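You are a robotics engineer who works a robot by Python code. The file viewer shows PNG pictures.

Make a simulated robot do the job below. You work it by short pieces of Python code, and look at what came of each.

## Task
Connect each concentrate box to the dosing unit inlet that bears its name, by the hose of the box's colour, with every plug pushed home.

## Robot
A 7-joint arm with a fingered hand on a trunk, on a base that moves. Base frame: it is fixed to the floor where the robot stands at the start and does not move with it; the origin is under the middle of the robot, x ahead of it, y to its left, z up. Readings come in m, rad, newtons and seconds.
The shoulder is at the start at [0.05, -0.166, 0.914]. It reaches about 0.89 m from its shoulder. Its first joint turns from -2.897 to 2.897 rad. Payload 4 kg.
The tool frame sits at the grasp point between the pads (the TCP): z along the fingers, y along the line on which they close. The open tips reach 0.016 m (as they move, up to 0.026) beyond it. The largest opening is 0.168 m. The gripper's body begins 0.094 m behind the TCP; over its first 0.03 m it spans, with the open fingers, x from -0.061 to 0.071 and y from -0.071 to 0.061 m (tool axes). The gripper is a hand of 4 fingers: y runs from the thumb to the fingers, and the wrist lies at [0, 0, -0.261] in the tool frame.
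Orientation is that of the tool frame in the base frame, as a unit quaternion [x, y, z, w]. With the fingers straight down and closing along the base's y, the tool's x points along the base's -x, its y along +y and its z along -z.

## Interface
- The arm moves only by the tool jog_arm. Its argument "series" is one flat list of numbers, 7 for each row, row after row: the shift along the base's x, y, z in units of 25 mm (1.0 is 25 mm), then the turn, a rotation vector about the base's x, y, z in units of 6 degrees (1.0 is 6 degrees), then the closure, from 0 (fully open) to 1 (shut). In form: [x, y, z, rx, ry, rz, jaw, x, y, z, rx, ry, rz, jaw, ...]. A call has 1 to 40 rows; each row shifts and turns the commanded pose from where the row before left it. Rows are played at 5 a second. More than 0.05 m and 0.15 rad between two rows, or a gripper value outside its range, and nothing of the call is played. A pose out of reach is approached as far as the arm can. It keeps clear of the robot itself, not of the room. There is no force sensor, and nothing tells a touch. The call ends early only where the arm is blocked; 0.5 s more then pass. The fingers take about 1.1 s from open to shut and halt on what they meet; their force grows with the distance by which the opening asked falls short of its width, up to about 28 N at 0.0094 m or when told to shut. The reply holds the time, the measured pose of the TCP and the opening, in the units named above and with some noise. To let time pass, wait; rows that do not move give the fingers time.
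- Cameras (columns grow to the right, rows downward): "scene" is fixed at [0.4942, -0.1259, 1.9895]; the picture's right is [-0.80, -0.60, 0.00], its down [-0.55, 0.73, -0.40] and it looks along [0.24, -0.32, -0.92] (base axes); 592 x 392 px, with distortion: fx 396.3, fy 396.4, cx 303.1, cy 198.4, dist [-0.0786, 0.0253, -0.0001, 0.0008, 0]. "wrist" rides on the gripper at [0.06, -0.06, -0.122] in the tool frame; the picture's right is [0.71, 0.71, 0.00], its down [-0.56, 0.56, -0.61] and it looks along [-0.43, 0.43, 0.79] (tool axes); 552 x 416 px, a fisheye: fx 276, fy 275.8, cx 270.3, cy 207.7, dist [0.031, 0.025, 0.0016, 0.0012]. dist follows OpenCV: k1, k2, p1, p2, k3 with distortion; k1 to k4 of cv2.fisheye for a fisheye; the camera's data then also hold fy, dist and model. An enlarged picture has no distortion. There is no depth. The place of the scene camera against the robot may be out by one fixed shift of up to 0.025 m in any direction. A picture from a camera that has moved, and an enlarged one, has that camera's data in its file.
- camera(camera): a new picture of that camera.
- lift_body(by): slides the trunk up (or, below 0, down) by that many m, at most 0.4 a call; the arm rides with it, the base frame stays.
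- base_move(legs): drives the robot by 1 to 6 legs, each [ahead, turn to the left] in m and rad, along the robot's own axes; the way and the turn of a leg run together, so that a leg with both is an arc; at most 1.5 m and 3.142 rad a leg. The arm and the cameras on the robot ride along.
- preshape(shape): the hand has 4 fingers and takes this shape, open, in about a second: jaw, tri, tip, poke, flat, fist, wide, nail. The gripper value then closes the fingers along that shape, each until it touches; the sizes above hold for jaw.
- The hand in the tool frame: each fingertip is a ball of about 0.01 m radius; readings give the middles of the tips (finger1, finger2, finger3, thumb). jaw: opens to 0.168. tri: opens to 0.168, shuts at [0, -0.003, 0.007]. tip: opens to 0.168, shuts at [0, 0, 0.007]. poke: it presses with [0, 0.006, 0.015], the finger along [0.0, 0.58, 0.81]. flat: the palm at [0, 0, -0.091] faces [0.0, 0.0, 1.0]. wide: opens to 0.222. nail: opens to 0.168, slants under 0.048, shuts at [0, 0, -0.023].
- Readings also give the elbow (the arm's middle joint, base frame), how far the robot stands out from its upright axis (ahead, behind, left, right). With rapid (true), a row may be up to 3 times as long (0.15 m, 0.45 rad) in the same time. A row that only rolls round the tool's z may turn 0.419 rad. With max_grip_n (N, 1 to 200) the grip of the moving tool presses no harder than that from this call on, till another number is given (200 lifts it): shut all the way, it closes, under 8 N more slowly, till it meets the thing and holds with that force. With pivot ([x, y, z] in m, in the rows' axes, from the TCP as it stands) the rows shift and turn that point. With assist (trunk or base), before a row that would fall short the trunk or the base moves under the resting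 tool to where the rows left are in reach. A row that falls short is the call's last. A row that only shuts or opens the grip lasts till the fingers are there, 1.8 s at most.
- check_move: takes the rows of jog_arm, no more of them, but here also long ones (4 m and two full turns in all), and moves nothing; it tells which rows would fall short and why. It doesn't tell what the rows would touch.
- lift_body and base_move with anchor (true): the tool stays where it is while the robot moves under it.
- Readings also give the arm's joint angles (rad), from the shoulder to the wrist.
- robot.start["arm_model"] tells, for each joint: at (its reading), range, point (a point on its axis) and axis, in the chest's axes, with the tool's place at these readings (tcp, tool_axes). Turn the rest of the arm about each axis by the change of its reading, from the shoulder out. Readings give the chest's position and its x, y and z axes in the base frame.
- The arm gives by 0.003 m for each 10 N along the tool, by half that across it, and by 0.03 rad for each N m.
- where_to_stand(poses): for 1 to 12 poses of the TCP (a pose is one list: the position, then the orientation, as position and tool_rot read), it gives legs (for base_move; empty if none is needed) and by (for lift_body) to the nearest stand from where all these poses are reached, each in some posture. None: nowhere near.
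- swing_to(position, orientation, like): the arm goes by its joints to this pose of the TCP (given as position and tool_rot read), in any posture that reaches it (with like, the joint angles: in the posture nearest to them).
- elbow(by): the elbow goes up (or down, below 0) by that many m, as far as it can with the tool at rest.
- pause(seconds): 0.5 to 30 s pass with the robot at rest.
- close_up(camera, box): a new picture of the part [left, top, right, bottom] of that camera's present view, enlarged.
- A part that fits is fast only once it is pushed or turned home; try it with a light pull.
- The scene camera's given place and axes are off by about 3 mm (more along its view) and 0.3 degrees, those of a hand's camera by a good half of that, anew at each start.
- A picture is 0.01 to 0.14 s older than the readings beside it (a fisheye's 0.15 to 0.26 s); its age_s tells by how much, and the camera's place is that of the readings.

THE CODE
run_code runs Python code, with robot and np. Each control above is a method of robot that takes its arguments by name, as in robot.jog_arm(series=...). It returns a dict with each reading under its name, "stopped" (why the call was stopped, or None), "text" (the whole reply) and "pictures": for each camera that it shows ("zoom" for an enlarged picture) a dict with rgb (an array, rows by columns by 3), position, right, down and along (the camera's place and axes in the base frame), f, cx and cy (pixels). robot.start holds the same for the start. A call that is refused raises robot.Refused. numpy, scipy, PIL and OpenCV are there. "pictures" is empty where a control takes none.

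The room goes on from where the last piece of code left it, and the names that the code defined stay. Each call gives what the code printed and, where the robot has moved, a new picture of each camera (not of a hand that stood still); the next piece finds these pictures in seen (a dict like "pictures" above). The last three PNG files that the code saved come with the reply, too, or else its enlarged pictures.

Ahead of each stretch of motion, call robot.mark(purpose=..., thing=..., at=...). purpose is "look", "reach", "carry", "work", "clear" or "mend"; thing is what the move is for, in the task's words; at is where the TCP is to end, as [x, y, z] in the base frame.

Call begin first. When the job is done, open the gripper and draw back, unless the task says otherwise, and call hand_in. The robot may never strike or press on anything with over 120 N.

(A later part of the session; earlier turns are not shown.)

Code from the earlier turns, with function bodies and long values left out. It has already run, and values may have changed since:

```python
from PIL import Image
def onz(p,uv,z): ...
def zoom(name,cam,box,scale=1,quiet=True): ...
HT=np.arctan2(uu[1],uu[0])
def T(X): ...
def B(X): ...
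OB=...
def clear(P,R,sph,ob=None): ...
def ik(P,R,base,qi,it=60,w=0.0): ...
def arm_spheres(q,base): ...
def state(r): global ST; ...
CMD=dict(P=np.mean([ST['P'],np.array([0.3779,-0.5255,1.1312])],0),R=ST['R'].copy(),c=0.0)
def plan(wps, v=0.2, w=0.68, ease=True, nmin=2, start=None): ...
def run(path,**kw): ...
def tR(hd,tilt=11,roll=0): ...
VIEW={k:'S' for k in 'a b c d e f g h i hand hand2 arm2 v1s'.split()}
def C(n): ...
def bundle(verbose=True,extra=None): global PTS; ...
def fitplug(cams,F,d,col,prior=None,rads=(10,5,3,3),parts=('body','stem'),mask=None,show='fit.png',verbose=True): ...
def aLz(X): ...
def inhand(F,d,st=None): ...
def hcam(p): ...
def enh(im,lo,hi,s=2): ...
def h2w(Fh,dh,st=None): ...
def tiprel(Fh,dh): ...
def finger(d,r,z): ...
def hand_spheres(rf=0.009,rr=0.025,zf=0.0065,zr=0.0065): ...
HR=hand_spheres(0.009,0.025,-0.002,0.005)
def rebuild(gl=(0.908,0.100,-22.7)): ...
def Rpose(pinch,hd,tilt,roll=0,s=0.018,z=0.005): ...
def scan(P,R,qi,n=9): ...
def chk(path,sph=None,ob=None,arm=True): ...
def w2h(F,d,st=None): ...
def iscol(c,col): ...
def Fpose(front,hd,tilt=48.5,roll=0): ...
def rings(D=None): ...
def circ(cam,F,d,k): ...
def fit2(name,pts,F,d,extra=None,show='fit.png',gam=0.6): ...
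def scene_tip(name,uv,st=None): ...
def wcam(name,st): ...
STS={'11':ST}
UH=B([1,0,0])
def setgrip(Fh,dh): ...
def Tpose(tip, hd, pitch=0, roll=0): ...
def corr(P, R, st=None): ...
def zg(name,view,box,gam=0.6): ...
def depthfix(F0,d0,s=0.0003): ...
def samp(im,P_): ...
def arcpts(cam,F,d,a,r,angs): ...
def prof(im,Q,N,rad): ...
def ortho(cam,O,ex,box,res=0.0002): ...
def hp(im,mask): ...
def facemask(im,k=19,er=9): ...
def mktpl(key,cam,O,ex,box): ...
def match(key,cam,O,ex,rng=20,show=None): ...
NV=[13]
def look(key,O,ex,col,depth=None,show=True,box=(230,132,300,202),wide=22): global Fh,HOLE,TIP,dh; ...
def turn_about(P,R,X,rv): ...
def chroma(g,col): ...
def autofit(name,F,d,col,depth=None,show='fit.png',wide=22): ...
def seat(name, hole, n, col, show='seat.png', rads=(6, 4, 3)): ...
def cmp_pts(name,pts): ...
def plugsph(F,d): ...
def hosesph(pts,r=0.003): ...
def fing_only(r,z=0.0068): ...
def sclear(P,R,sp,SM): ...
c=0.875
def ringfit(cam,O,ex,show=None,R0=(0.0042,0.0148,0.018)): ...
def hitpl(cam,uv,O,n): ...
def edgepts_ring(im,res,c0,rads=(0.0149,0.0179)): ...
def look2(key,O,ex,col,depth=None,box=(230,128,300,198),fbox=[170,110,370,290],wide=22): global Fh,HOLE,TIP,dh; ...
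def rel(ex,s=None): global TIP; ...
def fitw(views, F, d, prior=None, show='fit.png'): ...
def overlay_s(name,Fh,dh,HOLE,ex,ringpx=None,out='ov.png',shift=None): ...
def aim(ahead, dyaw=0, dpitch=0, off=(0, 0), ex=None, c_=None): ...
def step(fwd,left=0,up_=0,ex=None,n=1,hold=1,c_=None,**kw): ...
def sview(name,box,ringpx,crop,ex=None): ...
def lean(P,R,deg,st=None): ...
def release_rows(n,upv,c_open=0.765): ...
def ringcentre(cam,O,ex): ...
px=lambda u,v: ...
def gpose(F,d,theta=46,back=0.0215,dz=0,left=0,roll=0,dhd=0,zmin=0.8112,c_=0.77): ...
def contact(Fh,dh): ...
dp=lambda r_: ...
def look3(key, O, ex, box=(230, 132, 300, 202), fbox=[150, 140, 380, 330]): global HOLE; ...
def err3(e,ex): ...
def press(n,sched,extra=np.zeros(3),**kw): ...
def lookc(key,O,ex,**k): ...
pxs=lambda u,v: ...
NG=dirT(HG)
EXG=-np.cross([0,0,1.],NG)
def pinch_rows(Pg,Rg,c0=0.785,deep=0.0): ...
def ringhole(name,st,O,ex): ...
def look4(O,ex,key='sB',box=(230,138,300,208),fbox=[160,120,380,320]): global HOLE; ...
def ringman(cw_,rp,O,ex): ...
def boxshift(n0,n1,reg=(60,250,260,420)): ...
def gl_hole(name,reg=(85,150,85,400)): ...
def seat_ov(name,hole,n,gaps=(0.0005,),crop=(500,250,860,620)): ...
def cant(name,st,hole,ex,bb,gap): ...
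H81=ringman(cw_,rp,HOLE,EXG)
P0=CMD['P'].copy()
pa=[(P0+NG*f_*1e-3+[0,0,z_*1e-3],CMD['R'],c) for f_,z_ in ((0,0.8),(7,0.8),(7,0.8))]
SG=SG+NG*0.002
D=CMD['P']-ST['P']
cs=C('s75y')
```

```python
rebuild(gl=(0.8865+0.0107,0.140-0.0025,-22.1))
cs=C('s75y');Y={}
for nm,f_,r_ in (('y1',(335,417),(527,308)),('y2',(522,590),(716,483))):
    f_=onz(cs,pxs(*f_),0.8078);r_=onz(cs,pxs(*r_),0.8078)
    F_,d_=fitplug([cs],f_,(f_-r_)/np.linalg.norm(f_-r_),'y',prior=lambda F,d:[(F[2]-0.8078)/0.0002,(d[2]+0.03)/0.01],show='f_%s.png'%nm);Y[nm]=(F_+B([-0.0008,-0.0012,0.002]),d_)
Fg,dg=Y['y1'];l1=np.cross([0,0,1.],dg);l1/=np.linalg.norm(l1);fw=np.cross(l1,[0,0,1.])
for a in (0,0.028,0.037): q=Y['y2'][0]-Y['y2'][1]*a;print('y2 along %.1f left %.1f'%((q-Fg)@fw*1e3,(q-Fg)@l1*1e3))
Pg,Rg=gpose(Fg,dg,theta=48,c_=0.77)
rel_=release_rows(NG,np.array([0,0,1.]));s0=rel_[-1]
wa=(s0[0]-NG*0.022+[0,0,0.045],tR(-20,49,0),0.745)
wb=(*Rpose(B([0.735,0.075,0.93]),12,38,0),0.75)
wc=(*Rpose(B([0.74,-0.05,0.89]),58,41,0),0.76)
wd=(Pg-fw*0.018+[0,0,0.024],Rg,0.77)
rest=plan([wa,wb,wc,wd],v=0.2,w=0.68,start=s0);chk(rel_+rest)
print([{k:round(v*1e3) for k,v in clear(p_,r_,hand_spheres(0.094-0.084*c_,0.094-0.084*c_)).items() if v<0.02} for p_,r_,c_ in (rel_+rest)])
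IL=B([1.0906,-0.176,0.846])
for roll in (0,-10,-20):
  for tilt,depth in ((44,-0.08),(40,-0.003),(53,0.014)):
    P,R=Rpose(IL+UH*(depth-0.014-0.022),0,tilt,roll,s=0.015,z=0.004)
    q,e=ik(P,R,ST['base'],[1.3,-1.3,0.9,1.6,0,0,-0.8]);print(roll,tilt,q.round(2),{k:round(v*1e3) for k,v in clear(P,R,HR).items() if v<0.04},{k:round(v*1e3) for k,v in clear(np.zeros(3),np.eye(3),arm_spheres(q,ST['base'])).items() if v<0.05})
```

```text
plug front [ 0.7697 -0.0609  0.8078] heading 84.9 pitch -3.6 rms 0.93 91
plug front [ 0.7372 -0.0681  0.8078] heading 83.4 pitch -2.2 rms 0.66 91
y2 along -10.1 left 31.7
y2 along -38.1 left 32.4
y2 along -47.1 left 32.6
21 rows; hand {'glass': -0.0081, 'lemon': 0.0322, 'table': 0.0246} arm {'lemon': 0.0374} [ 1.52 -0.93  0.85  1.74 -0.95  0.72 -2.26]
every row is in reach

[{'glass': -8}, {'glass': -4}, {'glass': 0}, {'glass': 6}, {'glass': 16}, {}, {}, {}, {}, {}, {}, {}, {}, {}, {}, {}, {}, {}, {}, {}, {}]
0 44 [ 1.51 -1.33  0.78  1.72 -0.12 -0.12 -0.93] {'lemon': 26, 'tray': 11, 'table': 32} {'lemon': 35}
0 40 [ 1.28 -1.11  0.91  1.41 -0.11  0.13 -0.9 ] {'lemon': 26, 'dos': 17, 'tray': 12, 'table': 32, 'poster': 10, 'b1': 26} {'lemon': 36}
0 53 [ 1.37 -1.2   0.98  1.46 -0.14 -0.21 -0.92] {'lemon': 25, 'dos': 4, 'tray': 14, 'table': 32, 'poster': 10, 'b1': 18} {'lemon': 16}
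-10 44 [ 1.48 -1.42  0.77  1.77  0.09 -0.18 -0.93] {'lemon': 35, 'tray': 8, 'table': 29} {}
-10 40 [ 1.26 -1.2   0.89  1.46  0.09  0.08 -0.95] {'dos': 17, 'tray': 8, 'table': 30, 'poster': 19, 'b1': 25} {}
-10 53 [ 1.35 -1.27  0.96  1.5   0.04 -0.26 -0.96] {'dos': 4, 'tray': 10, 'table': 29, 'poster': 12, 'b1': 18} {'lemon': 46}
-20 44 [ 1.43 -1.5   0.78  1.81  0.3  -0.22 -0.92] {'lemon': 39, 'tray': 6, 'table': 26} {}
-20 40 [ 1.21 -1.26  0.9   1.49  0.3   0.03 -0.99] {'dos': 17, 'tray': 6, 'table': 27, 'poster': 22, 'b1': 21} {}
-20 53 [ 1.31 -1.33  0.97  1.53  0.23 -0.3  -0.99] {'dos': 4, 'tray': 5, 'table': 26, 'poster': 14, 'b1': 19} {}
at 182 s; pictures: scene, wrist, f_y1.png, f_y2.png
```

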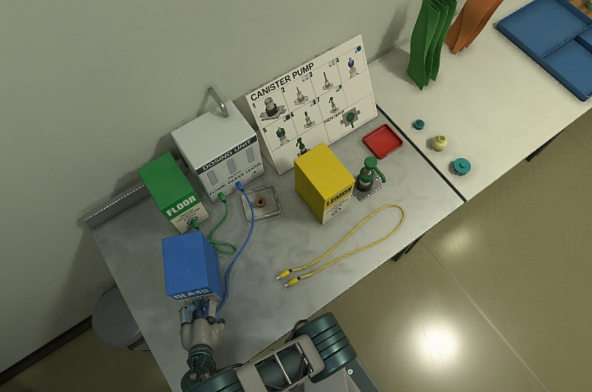

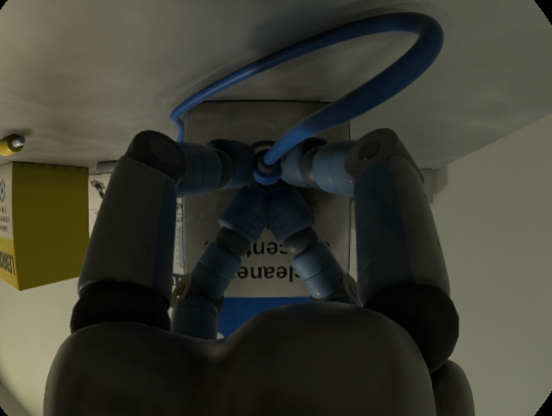

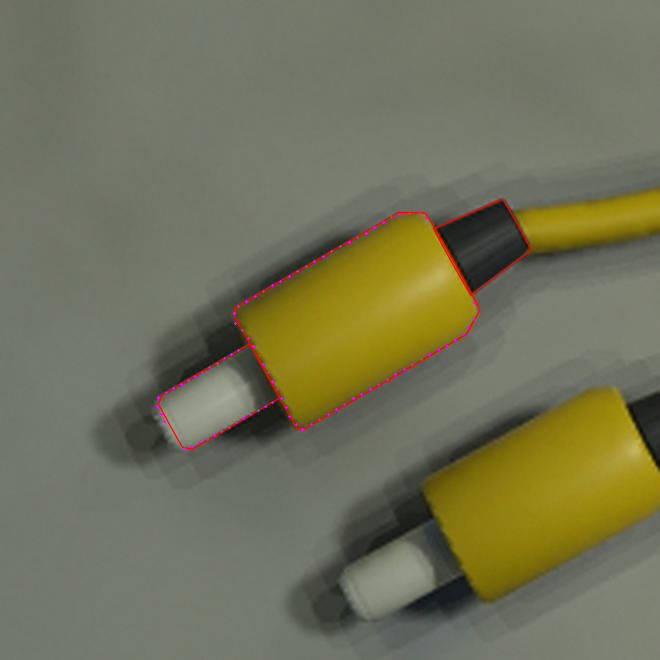

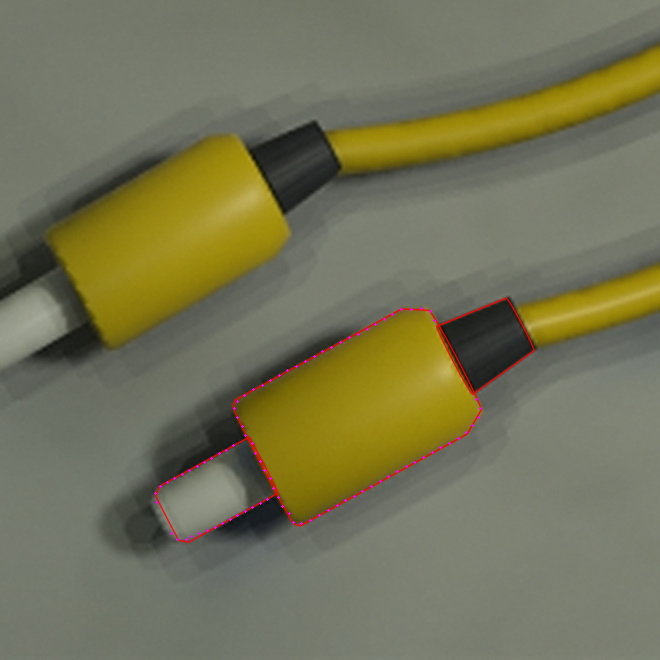

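```python
wd=(Pg-fw*0.026+[0,0,0.022],Rg,0.77)
wc=(*Rpose(B([0.742,-0.07,0.885]),58,41,0),0.765)
rest=plan([wa,wb,wc,wd],v=0.2,w=0.68,start=s0)
print([{k:round(v*1e3) for k,v in clear(p_,r_,hand_spheres(0.094-0.084*c_,0.094-0.084*c_)).items() if v<0.03} for p_,r_,c_ in rest])
robot.mark(purpose='clear',thing='blue plug in the GLASS box',at=[float(x) for x in rest[2][0]])
r=run(rel_+rest[:3])
robot.mark(purpose='reach',thing='yellow hose plug',at=[float(x) for x in Pg])
r=run(rest[3:]+[rest[-1]]);STS['86']=ST
zoom('s86','scene',[165,285,235,331],1);VIEW['s86']='S'
seat('s86',gl_hole('s86'),NG,'b')
zg('v86c','86',[235,75,345,185])
```

```text
[{'glass': 6}, {'glass': 16}, {'glass': 25}, {'glass': 24}, {}, {}, {}, {}, {}, {}, {}, {}, {}, {}, {}, {}, {'table': 28}, {'table': 23}]
t 183.6 stopped None | TCP(table) [0.7699 0.1726 0.9289] err mm [0.8545 0.4342 0.2441] rot err deg [ 0.16 -0.12  0.04]
 gap 0.0422 tips [[0.0302, 0.0001, 0.0061], [0.0, 0.0296, 0.0051], [-0.0293, -0.0004, 0.0064], [-0.0001, -0.0298, 0.007]] q [ 0.536 -2.096  0.325  2.393  0.887  0.476  0.644] base [0.3278, -0.0514, -0.318, 1.0941]
t 187.1 stopped None | TCP(table) [ 0.7653 -0.1021  0.8535] err mm [-0.0944 -0.6086  0.7896] rot err deg [-0.09 -0.34  0.04]
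 gap 0.0379 tips [[0.029, -0.0001, 0.0068], [-0.0005, 0.0274, 0.007], [-0.0291, -0.0002, 0.0066], [0.0005, -0.0283, 0.0078]] q [ 1.581 -0.988  0.885  1.67  -0.983  0.738 -2.222] base [0.3278, -0.0514, -0.318, 1.091]
s86 box moved [10.6 -2.4  0. ] 0.73
gap mm -0.32 yaw -0.0
at 187 s; pictures: scene, wrist, s86.png, seat.png, v86c.png
```

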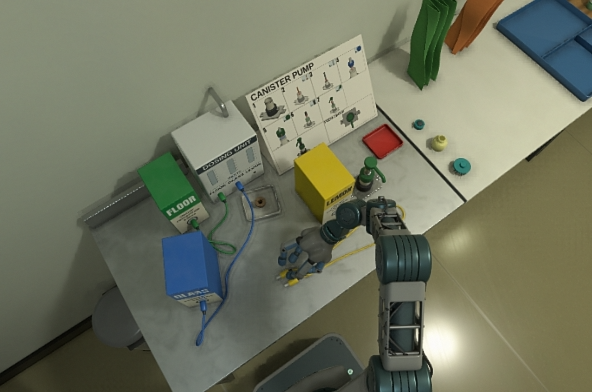

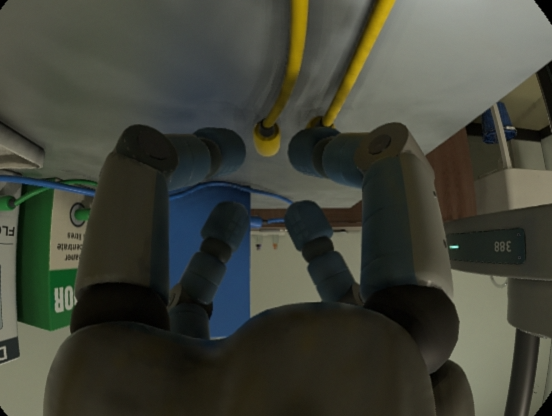

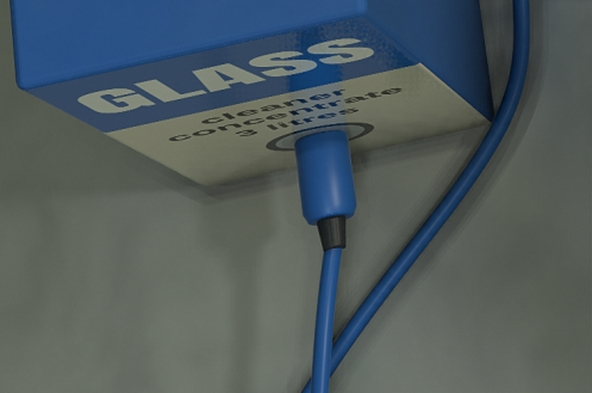

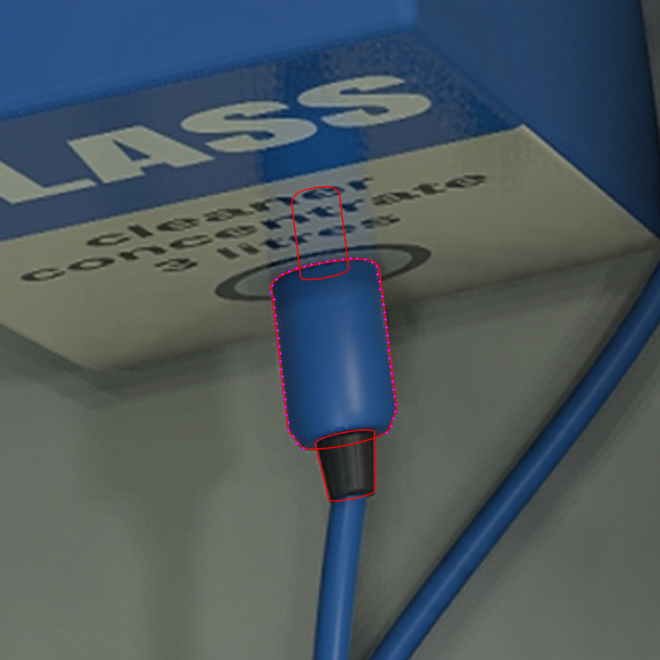

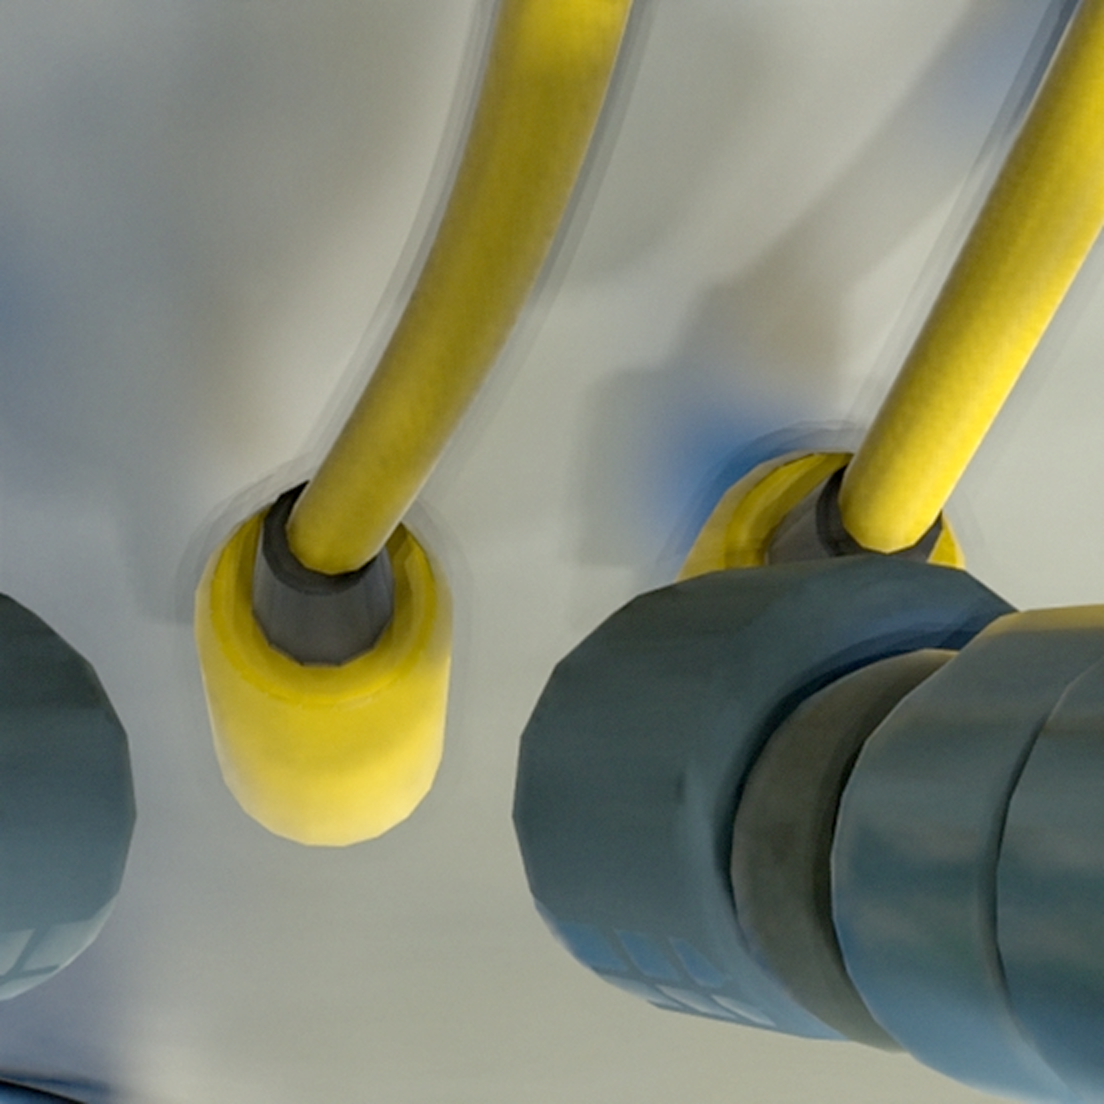

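```python
Fh,dh=w2h(Fg,dg);contact(Fh,dh)
Fh,dh=autofit('v86c',Fh,dh,'y',show='fit.png',wide=20);contact(Fh,dh);Fg,dg=h2w(Fh,dh);print(T(Fg),T(dg))
l1=np.cross([0,0,1.],dg);l1/=np.linalg.norm(l1);fw=np.cross(l1,[0,0,1.])
cs=C('s75y');off=B([-0.0008,-0.0012,0.002])
h1=[onz(cs,pxs(*q),z)+off for q,z in(((595,276),0.8075),((700,265),0.806),((850,225),0.804),((1000,155),0.8025),((1184,45),0.802))]
h2_=[onz(cs,pxs(*q),z)+off for q,z in(((790,450),0.8075),((900,420),0.806),((1040,360),0.804),((1184,288),0.8025))]
print([(round((q-Fg)@fw*1e3),round((q-Fg)@l1*1e3,1)) for q in h1+h2_])
Pg,Rg=gpose(Fg,dg,theta=48,c_=0.78,left=-0.0008,zmin=0.8112)
wps=[(*corr(Pg-fw*0.028+[0,0,0.008],Rg),0.78),(*corr(Pg-fw*0.021+[0,0,0.0025],Rg),0.78),(*corr(Pg-fw*0.008+[0,0,0.001],Rg),0.78),(*corr(Pg,Rg),0.78)]
pa=plan(wps,v=0.05,w=0.4)
SMb={'y1':plugsph(Fg,dg),'y2':plugsph(*Y['y2']),'h1':hosesph(h1),'h2':hosesph(h2_)}
hs=hand_spheres(0.0285,0.0285)
for p_,r_,_ in pa: print(sclear(p_+(ST['P']-CMD['P']),r_,hs,SMb))
```

```text
hand frame [ -1.8   0.2 -59.4] theta 47.9 yaw -0.0 | at contact: along -49.7 above 23.7 left -0.2 | tips z [0.8341 0.8338]
v86c front [ -1.1   0.1 -58.8] tip [  8.6   0.1 -68.9] yaw 0.4 pitch -46.1 rms 0.36 [33, 29]
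hand frame [ -1.1   0.1 -58.8] theta 46.1 yaw 0.4 | at contact: along -49.0 above 24.4 left 0.0 | tips z [0.8341 0.8338]
[ 0.769  -0.062   0.8107] [ 0.0841  0.996  -0.0297]
[(-38, np.float64(0.9)), (-51, np.float64(6.2)), (-71, np.float64(11.0)), (-93, np.float64(12.6)), (-122, np.float64(12.0)), (-49, np.float64(33.5)), (-64, np.float64(37.0)), (-84, np.float64(39.0)), (-105, np.float64(40.0))]
{'y1': 18.7, 'y2': 10.8, 'h1': 14.7, 'h2': 12.9, 'table': 20.7}
{'y1': 15.4, 'y2': 6.3, 'h1': 8.9, 'h2': 7.9, 'table': 14.0}
{'y1': 11.2, 'y2': 1.5, 'h1': 3.0, 'h2': 2.9, 'table': 5.7}
{'y1': 6.7, 'y2': -2.5, 'h1': 3.8, 'h2': -0.5, 'table': 2.4}
{'y1': 3.4, 'y2': -5.7, 'h1': 6.7, 'h2': -1.5, 'table': 1.6}
{'y1': 1.0, 'y2': -8.3, 'h1': 9.3, 'h2': -1.1, 'table': 0.8}
{'y1': 0.5, 'y2': -8.9, 'h1': 10.4, 'h2': -1.4, 'table': 0.4}
at 187 s; pictures: fit.png
```

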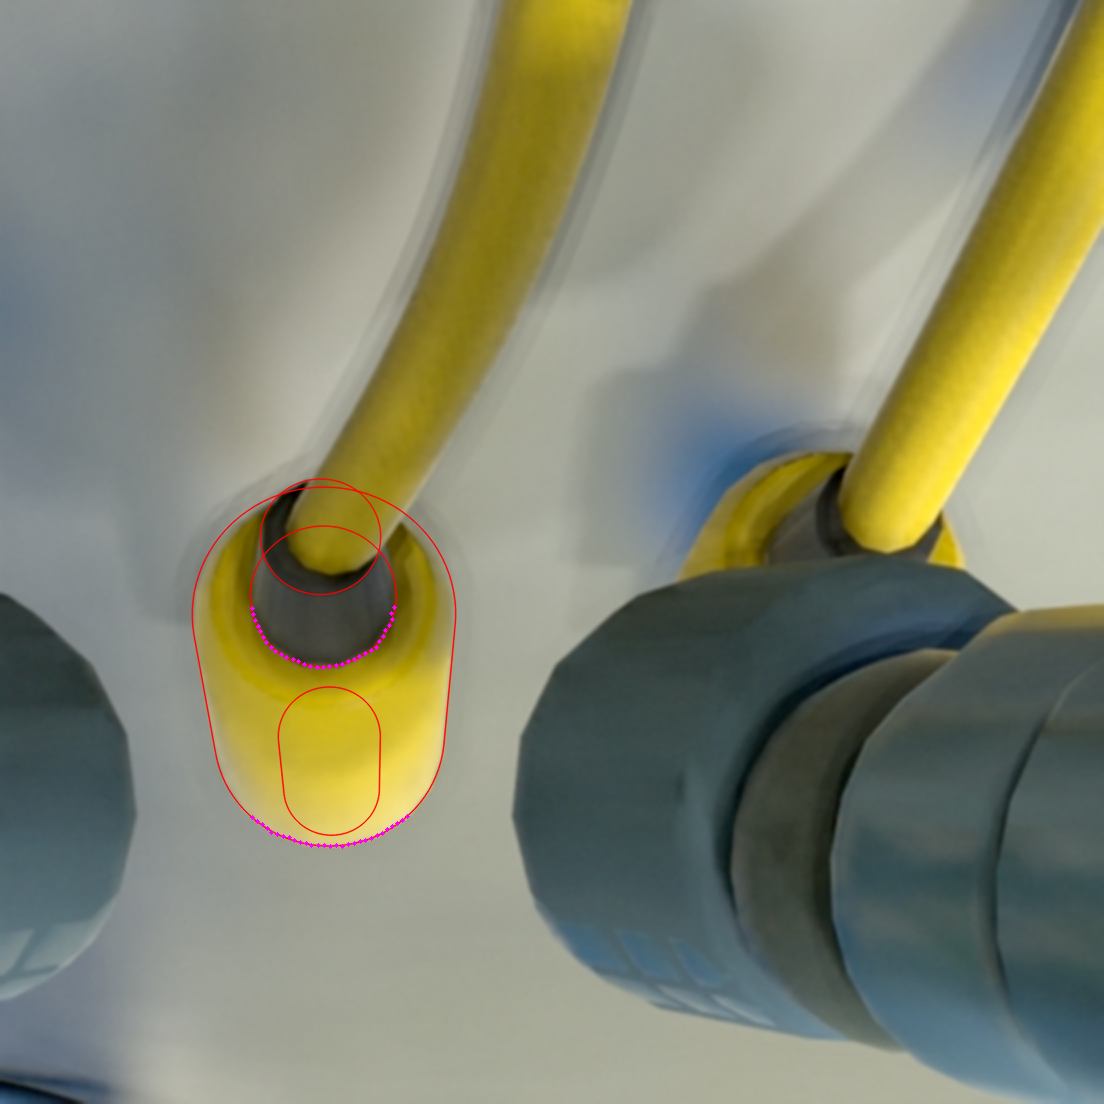

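```python
import inspect
NV[0]=90
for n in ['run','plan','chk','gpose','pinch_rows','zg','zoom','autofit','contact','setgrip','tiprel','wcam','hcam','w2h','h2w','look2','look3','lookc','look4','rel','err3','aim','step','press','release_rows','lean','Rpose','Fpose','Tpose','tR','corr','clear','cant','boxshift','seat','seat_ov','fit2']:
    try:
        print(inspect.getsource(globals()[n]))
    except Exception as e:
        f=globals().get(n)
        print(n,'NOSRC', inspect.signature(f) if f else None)
```

```text
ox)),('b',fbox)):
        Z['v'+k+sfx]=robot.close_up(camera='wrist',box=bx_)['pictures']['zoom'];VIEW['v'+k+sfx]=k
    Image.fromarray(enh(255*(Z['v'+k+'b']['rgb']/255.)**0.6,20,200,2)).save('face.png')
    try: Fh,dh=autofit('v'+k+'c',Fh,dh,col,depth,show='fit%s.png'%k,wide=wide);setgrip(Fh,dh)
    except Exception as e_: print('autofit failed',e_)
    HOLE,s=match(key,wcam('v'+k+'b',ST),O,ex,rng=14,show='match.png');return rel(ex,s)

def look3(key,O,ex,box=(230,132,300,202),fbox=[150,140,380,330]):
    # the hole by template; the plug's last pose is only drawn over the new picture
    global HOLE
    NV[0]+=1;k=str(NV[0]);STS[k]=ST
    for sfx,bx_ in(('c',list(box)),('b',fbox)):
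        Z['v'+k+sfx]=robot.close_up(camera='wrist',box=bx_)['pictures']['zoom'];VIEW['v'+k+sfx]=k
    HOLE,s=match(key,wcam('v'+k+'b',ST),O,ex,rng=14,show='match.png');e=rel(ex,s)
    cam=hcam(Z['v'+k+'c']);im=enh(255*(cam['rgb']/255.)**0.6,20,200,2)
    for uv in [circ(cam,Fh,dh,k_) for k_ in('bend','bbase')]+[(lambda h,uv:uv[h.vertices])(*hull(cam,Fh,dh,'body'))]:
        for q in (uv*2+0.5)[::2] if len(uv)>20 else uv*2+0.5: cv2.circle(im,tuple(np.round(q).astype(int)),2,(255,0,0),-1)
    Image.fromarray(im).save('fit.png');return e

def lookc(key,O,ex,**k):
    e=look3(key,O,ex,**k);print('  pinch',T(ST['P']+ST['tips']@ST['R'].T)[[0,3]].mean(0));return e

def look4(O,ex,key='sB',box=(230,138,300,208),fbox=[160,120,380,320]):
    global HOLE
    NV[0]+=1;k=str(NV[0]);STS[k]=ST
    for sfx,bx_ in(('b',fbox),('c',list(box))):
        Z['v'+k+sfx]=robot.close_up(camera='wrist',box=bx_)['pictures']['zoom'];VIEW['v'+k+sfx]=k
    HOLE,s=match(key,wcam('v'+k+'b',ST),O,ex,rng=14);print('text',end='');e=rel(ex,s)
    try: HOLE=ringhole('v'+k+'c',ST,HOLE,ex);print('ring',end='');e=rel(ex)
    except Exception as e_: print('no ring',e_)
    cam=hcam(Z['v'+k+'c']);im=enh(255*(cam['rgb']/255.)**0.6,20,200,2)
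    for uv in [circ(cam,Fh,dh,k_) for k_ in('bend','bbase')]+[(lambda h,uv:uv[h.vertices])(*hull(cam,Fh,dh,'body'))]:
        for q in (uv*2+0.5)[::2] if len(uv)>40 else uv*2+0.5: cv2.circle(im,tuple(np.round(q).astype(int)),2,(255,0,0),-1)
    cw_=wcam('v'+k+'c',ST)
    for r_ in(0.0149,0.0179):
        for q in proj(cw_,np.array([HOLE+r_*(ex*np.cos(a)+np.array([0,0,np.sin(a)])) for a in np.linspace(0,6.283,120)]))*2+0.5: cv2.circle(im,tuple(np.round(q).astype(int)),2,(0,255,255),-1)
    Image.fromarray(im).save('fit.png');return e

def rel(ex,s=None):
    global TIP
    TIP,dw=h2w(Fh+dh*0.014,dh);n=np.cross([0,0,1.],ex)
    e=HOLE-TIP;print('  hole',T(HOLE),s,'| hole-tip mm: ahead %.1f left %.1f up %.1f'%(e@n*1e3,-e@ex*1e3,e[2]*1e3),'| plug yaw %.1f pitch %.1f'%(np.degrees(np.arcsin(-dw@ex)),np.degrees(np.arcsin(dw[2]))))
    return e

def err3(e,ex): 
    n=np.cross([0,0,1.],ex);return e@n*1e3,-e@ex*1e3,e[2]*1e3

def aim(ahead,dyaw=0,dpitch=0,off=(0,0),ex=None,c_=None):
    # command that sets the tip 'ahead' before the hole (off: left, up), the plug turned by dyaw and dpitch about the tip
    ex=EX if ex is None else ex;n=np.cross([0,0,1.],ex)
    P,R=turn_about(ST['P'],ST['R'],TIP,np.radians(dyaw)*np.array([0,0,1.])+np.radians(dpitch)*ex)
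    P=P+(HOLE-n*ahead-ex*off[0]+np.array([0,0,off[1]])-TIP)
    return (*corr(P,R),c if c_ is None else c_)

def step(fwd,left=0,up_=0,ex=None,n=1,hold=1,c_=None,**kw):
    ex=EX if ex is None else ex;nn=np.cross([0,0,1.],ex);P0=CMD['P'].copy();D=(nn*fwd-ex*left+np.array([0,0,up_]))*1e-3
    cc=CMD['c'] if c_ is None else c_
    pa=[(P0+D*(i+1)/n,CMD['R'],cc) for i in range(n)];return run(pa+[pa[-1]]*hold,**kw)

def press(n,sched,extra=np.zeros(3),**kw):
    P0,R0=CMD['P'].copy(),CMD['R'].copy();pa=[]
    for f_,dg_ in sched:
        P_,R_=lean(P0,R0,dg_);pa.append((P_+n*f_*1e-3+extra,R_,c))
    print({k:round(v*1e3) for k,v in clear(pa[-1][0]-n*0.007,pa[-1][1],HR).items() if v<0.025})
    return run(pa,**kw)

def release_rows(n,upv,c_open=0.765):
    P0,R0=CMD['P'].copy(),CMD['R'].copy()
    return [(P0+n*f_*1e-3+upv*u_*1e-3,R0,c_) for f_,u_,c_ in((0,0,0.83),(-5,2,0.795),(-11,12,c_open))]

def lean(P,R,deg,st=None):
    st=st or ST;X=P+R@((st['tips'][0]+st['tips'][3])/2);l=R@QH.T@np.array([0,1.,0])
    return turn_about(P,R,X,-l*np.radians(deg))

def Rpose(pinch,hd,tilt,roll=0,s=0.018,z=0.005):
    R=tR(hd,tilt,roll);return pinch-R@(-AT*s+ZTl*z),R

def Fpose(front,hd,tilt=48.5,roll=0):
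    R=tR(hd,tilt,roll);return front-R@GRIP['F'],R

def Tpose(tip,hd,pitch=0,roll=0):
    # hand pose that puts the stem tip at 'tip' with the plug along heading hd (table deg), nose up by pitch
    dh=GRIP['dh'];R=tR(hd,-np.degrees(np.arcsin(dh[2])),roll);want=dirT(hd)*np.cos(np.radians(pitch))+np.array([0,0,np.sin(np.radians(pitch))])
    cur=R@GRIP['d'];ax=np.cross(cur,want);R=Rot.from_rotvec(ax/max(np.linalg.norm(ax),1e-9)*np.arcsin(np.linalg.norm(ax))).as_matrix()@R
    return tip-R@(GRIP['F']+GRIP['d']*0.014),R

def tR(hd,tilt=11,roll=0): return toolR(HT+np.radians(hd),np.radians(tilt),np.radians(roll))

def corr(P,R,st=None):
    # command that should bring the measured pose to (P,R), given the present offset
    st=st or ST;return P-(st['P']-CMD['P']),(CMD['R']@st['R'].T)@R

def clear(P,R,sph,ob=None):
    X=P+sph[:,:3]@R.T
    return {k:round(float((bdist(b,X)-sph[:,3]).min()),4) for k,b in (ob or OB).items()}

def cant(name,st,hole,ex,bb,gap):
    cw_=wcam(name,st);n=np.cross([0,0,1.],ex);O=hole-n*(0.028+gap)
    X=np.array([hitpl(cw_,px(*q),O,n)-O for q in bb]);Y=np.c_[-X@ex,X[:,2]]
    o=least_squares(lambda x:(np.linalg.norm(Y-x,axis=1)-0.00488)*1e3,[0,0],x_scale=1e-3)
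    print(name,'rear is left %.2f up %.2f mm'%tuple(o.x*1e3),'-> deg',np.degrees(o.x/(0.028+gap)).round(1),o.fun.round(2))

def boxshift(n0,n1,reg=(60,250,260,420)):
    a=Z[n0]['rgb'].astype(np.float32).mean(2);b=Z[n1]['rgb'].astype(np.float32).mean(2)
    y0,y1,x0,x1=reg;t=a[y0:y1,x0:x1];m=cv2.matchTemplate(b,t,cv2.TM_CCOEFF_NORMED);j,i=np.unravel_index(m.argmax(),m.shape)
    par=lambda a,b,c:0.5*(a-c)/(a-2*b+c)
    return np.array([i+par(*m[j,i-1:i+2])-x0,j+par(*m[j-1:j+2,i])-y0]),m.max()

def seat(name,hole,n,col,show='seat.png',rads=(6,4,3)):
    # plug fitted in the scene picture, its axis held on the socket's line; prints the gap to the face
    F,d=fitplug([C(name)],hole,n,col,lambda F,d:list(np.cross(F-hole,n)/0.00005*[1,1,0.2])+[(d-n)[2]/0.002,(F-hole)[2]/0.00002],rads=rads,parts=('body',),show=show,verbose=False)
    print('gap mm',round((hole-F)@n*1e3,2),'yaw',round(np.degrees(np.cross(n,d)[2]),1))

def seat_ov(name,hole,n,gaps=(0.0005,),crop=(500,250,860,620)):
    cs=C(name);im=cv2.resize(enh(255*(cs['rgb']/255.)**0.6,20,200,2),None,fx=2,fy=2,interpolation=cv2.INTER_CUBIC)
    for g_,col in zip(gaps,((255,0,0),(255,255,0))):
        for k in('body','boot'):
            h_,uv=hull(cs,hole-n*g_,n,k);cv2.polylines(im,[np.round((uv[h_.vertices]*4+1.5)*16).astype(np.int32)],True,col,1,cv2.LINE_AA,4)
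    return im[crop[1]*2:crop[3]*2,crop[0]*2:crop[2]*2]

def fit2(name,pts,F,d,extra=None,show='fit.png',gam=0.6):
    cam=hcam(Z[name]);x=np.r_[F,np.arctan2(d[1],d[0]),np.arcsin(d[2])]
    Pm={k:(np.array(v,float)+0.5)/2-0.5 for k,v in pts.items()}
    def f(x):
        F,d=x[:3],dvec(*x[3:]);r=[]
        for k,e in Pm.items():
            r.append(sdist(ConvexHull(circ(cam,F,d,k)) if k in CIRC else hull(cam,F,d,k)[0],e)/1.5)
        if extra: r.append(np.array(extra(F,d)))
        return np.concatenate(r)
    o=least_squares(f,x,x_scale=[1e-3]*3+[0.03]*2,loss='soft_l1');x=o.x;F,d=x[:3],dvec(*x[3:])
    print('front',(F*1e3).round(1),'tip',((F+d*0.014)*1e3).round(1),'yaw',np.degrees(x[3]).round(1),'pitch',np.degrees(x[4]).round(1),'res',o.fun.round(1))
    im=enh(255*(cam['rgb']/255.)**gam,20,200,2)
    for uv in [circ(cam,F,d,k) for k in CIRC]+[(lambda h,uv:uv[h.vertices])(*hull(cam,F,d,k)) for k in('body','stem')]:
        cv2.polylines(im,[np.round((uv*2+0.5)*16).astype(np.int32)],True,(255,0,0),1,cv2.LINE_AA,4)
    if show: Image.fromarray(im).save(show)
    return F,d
at 187 s; pictures: none, as the robot has not moved
```

```python
print(OB.keys())
print([ (T(p[0]).round(4),round(p[2],3)) for p in pa])
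print(T(Pg),T(Fg),dg,Y)
print(PTS)
```

```text
dict_keys(['floor', 'glass', 'lemon', 'dos', 'tray', 'table', 'pump', 'poster', 'wall', 'g1', 'g2', 'b1'])
[(array([ 0.7655, -0.1023,  0.8498]), 0.772), (array([ 0.766 , -0.1033,  0.8433]), 0.776), (array([ 0.7666, -0.1018,  0.8351]), 0.78), (array([ 0.7672, -0.0938,  0.8318]), 0.78), (array([ 0.7679, -0.0851,  0.831 ]), 0.78), (array([ 0.7685, -0.0786,  0.8302]), 0.78), (array([ 0.7687, -0.0756,  0.8298]), 0.78)]
[ 0.7686 -0.0762  0.8306] [ 0.769  -0.062   0.8107] [ 0.3899  0.9204 -0.0297] {'y1': (array([ 0.7114, -0.2983,  0.8098]), array([ 0.3942,  0.9169, -0.0624])), 'y2': (array([ 0.6783, -0.2951,  0.8098]), array([ 0.4173,  0.908 , -0.0385]))}
{'iF': array([ 1.0222, -0.383 ,  0.8426]), 'iG': array([ 1.002 , -0.4449,  0.8427]), 'iL': array([ 0.982 , -0.507 ,  0.8428]), 'sL': array([ 0.6924, -0.5519,  0.8442]), 'cork': array([ 0.9089, -0.4436,  0.8217]), 'y2b': array([ 0.6446, -0.3108,  0.8122]), 'y2t': array([ 0.6595, -0.261 ,  0.8062]), 'y1b': array([ 0.6876, -0.325 ,  0.8104]), 'b1t': array([ 0.5574, -0.5161,  0.8092]), 'b2t': array([ 0.5271, -0.5065,  0.81  ]), 'g1t': array([ 0.6831, -0.1703,  0.8056]), 'g2t': array([ 0.6588, -0.1369,  0.8042]), 'Lbl': array([ 0.7102, -0.5049,  0.7998]), 'Ltl': array([ 0.7097, -0.5038,  1.0022]), 'Ltr': array([ 0.6785, -0.6018,  1.0019]), 'Fbr': array([ 1.0153, -0.3122,  0.7991]), 'Gbr': array([ 0.9171, -0.2753,  0.8   ]), 'Gbf': array([ 0.8048, -0.1785,  0.8018]), 'g1f': array([ 0.6946, -0.1609,  0.8065]), 'g1r': array([ 0.7166, -0.1432,  0.8086]), 'sG': array([ 0.836 , -0.1387,  0.8487])}
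at 187 s; pictures: none, as the robot has not moved
```

```python
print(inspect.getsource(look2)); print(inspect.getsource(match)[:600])
r=robot.camera(camera='scene');Image.fromarray(r['pictures']['scene']['rgb']).resize((1184,784),Image.LANCZOS).save('sc.png')
r=robot.camera(camera='wrist');Image.fromarray(r['pictures']['wrist']['rgb']).resize((1104,832),Image.LANCZOS).save('wr.png')
STS['90']=ST;zg('v90c','90',[205,90,325,210])
print(ST['q'],ST['base'],T(ST['P']))
```

```text
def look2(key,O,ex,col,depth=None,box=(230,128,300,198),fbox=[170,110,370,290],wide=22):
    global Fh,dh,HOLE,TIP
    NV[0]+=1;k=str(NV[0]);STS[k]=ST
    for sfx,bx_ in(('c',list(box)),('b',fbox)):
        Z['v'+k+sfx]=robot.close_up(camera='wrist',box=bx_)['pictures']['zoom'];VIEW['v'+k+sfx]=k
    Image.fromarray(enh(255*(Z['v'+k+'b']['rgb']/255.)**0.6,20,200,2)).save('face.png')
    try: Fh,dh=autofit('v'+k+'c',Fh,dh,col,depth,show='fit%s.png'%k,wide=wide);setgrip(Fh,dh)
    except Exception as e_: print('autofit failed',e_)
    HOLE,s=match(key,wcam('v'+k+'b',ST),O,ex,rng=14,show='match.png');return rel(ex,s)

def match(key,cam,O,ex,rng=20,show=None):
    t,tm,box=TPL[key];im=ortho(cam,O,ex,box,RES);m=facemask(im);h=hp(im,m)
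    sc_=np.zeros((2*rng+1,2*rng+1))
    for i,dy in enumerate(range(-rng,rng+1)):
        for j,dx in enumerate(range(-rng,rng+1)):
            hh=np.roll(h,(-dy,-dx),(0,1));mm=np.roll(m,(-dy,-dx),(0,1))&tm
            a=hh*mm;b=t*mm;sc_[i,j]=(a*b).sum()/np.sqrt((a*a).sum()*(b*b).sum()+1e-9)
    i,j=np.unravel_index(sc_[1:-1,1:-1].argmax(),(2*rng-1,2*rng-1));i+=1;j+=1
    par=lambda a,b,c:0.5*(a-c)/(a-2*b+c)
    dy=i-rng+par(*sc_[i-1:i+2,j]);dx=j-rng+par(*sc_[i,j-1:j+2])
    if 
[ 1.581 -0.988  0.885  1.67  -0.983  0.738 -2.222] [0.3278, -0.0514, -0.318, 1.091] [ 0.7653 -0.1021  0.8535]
at 187 s; pictures: sc.png, wr.png, v90c.png
```

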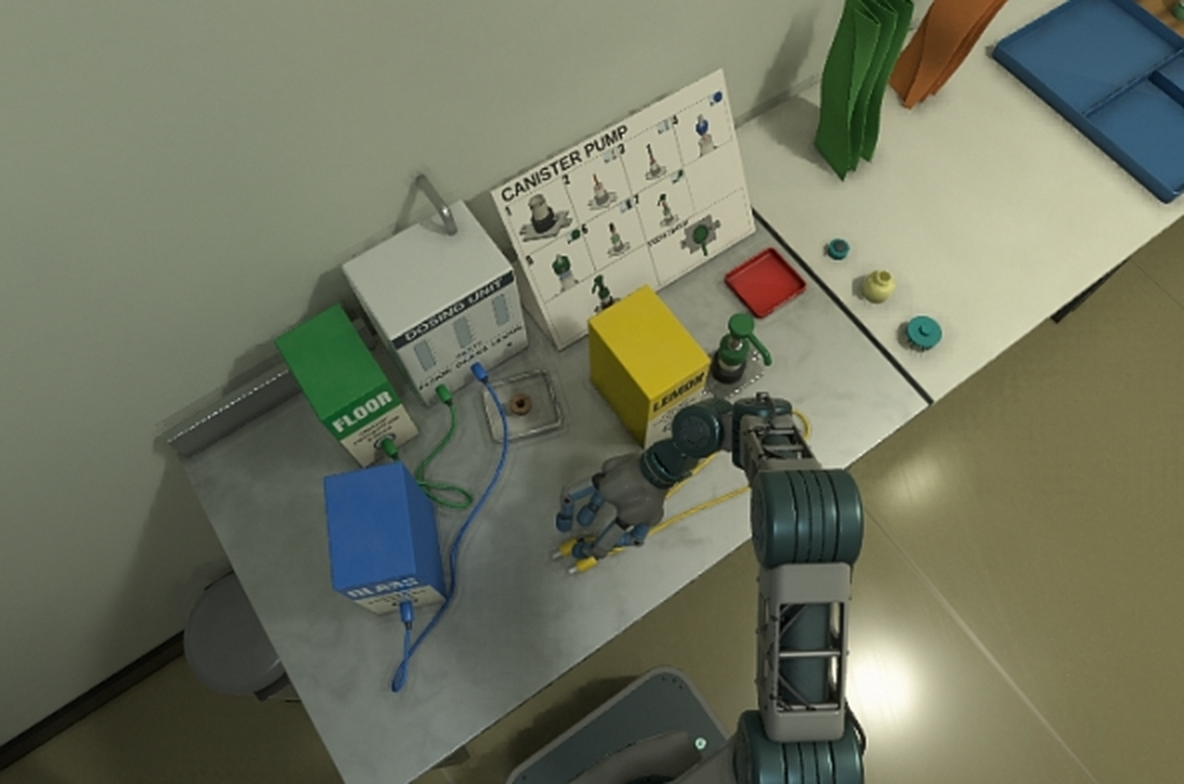

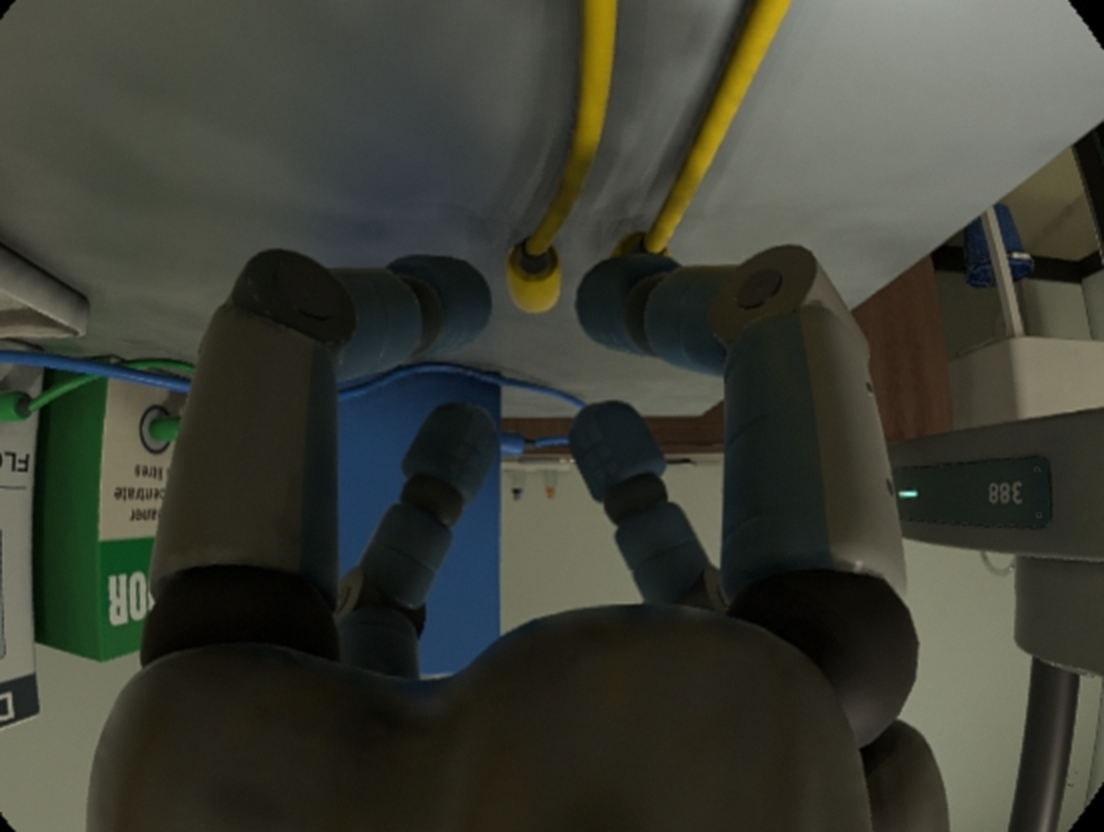

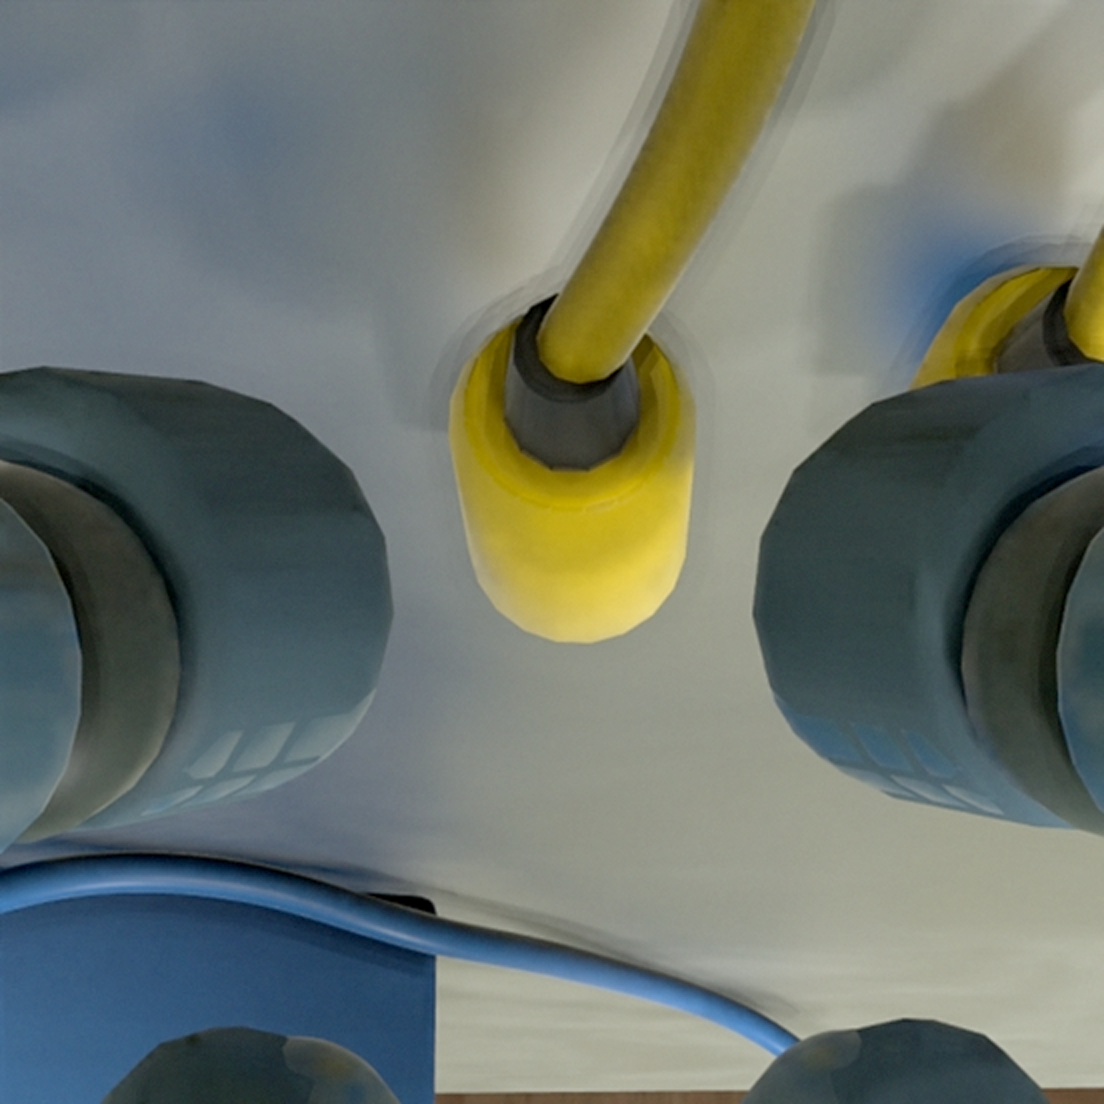

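```python
robot.mark(purpose='reach',thing='plug of the yellow hose',at=[float(x) for x in Pg])
run(pa+[pa[-1]])
STS['91']=ST;zg('v91c','91',[225,122,305,202]);zg('v91c','91',[225,122,305,202])
Fh,dh=w2h(Fg,dg);print(Fh,dh)
Fh,dh=autofit('v91c',Fh,dh,'y');contact(Fh,dh);tiprel(Fh,dh)
F_,d_=h2w(Fh,dh);print(T(F_),np.degrees(np.arctan2(d_[1],d_[0])-HT),np.degrees(np.arcsin(d_[2])))
```

```text
t 188.8 stopped None | TCP(table) [ 0.7702 -0.0764  0.831 ] err mm [ 1.4836 -0.8377  1.1945] rot err deg [-0.23 -0.05  0.05]
 gap 0.037 tips [[0.0279, 0.0004, 0.0069], [-0.0005, 0.0274, 0.007], [-0.0282, -0.0002, 0.0075], [-0.0002, -0.0273, 0.0074]] q [ 1.552 -1.007  0.948  1.682 -0.967  0.67  -2.244] base [0.3278, -0.0514, -0.318, 1.091]
[-0.0048  0.0023 -0.0244] [ 0.6714 -0.0003 -0.7411]
v91c front [ -4.1   0.9 -24.1] tip [  5.2   0.9 -34.5] yaw -0.0 pitch -48.1 rms 0.65 [33, 29]
hand frame [ -4.1   0.9 -24.1] theta 48.1 yaw -0.0 | at contact: along -21.9 above 1.7 left -0.9 | tips z [0.8123 0.812 ]
along -23.0 perp [ 0.1 19.1  0. ]
along 3.2 perp [21.7 18.1 19.5]
along 3.6 perp [ 21.5 -21.   19.3]
along -22.5 perp [ -0.  -20.4  -0. ]
[ 0.7704 -0.0619  0.8113] 85.1911933312514 -2.012464891388375
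at 189 s; pictures: scene, wrist, v91c.png, fit.png
```

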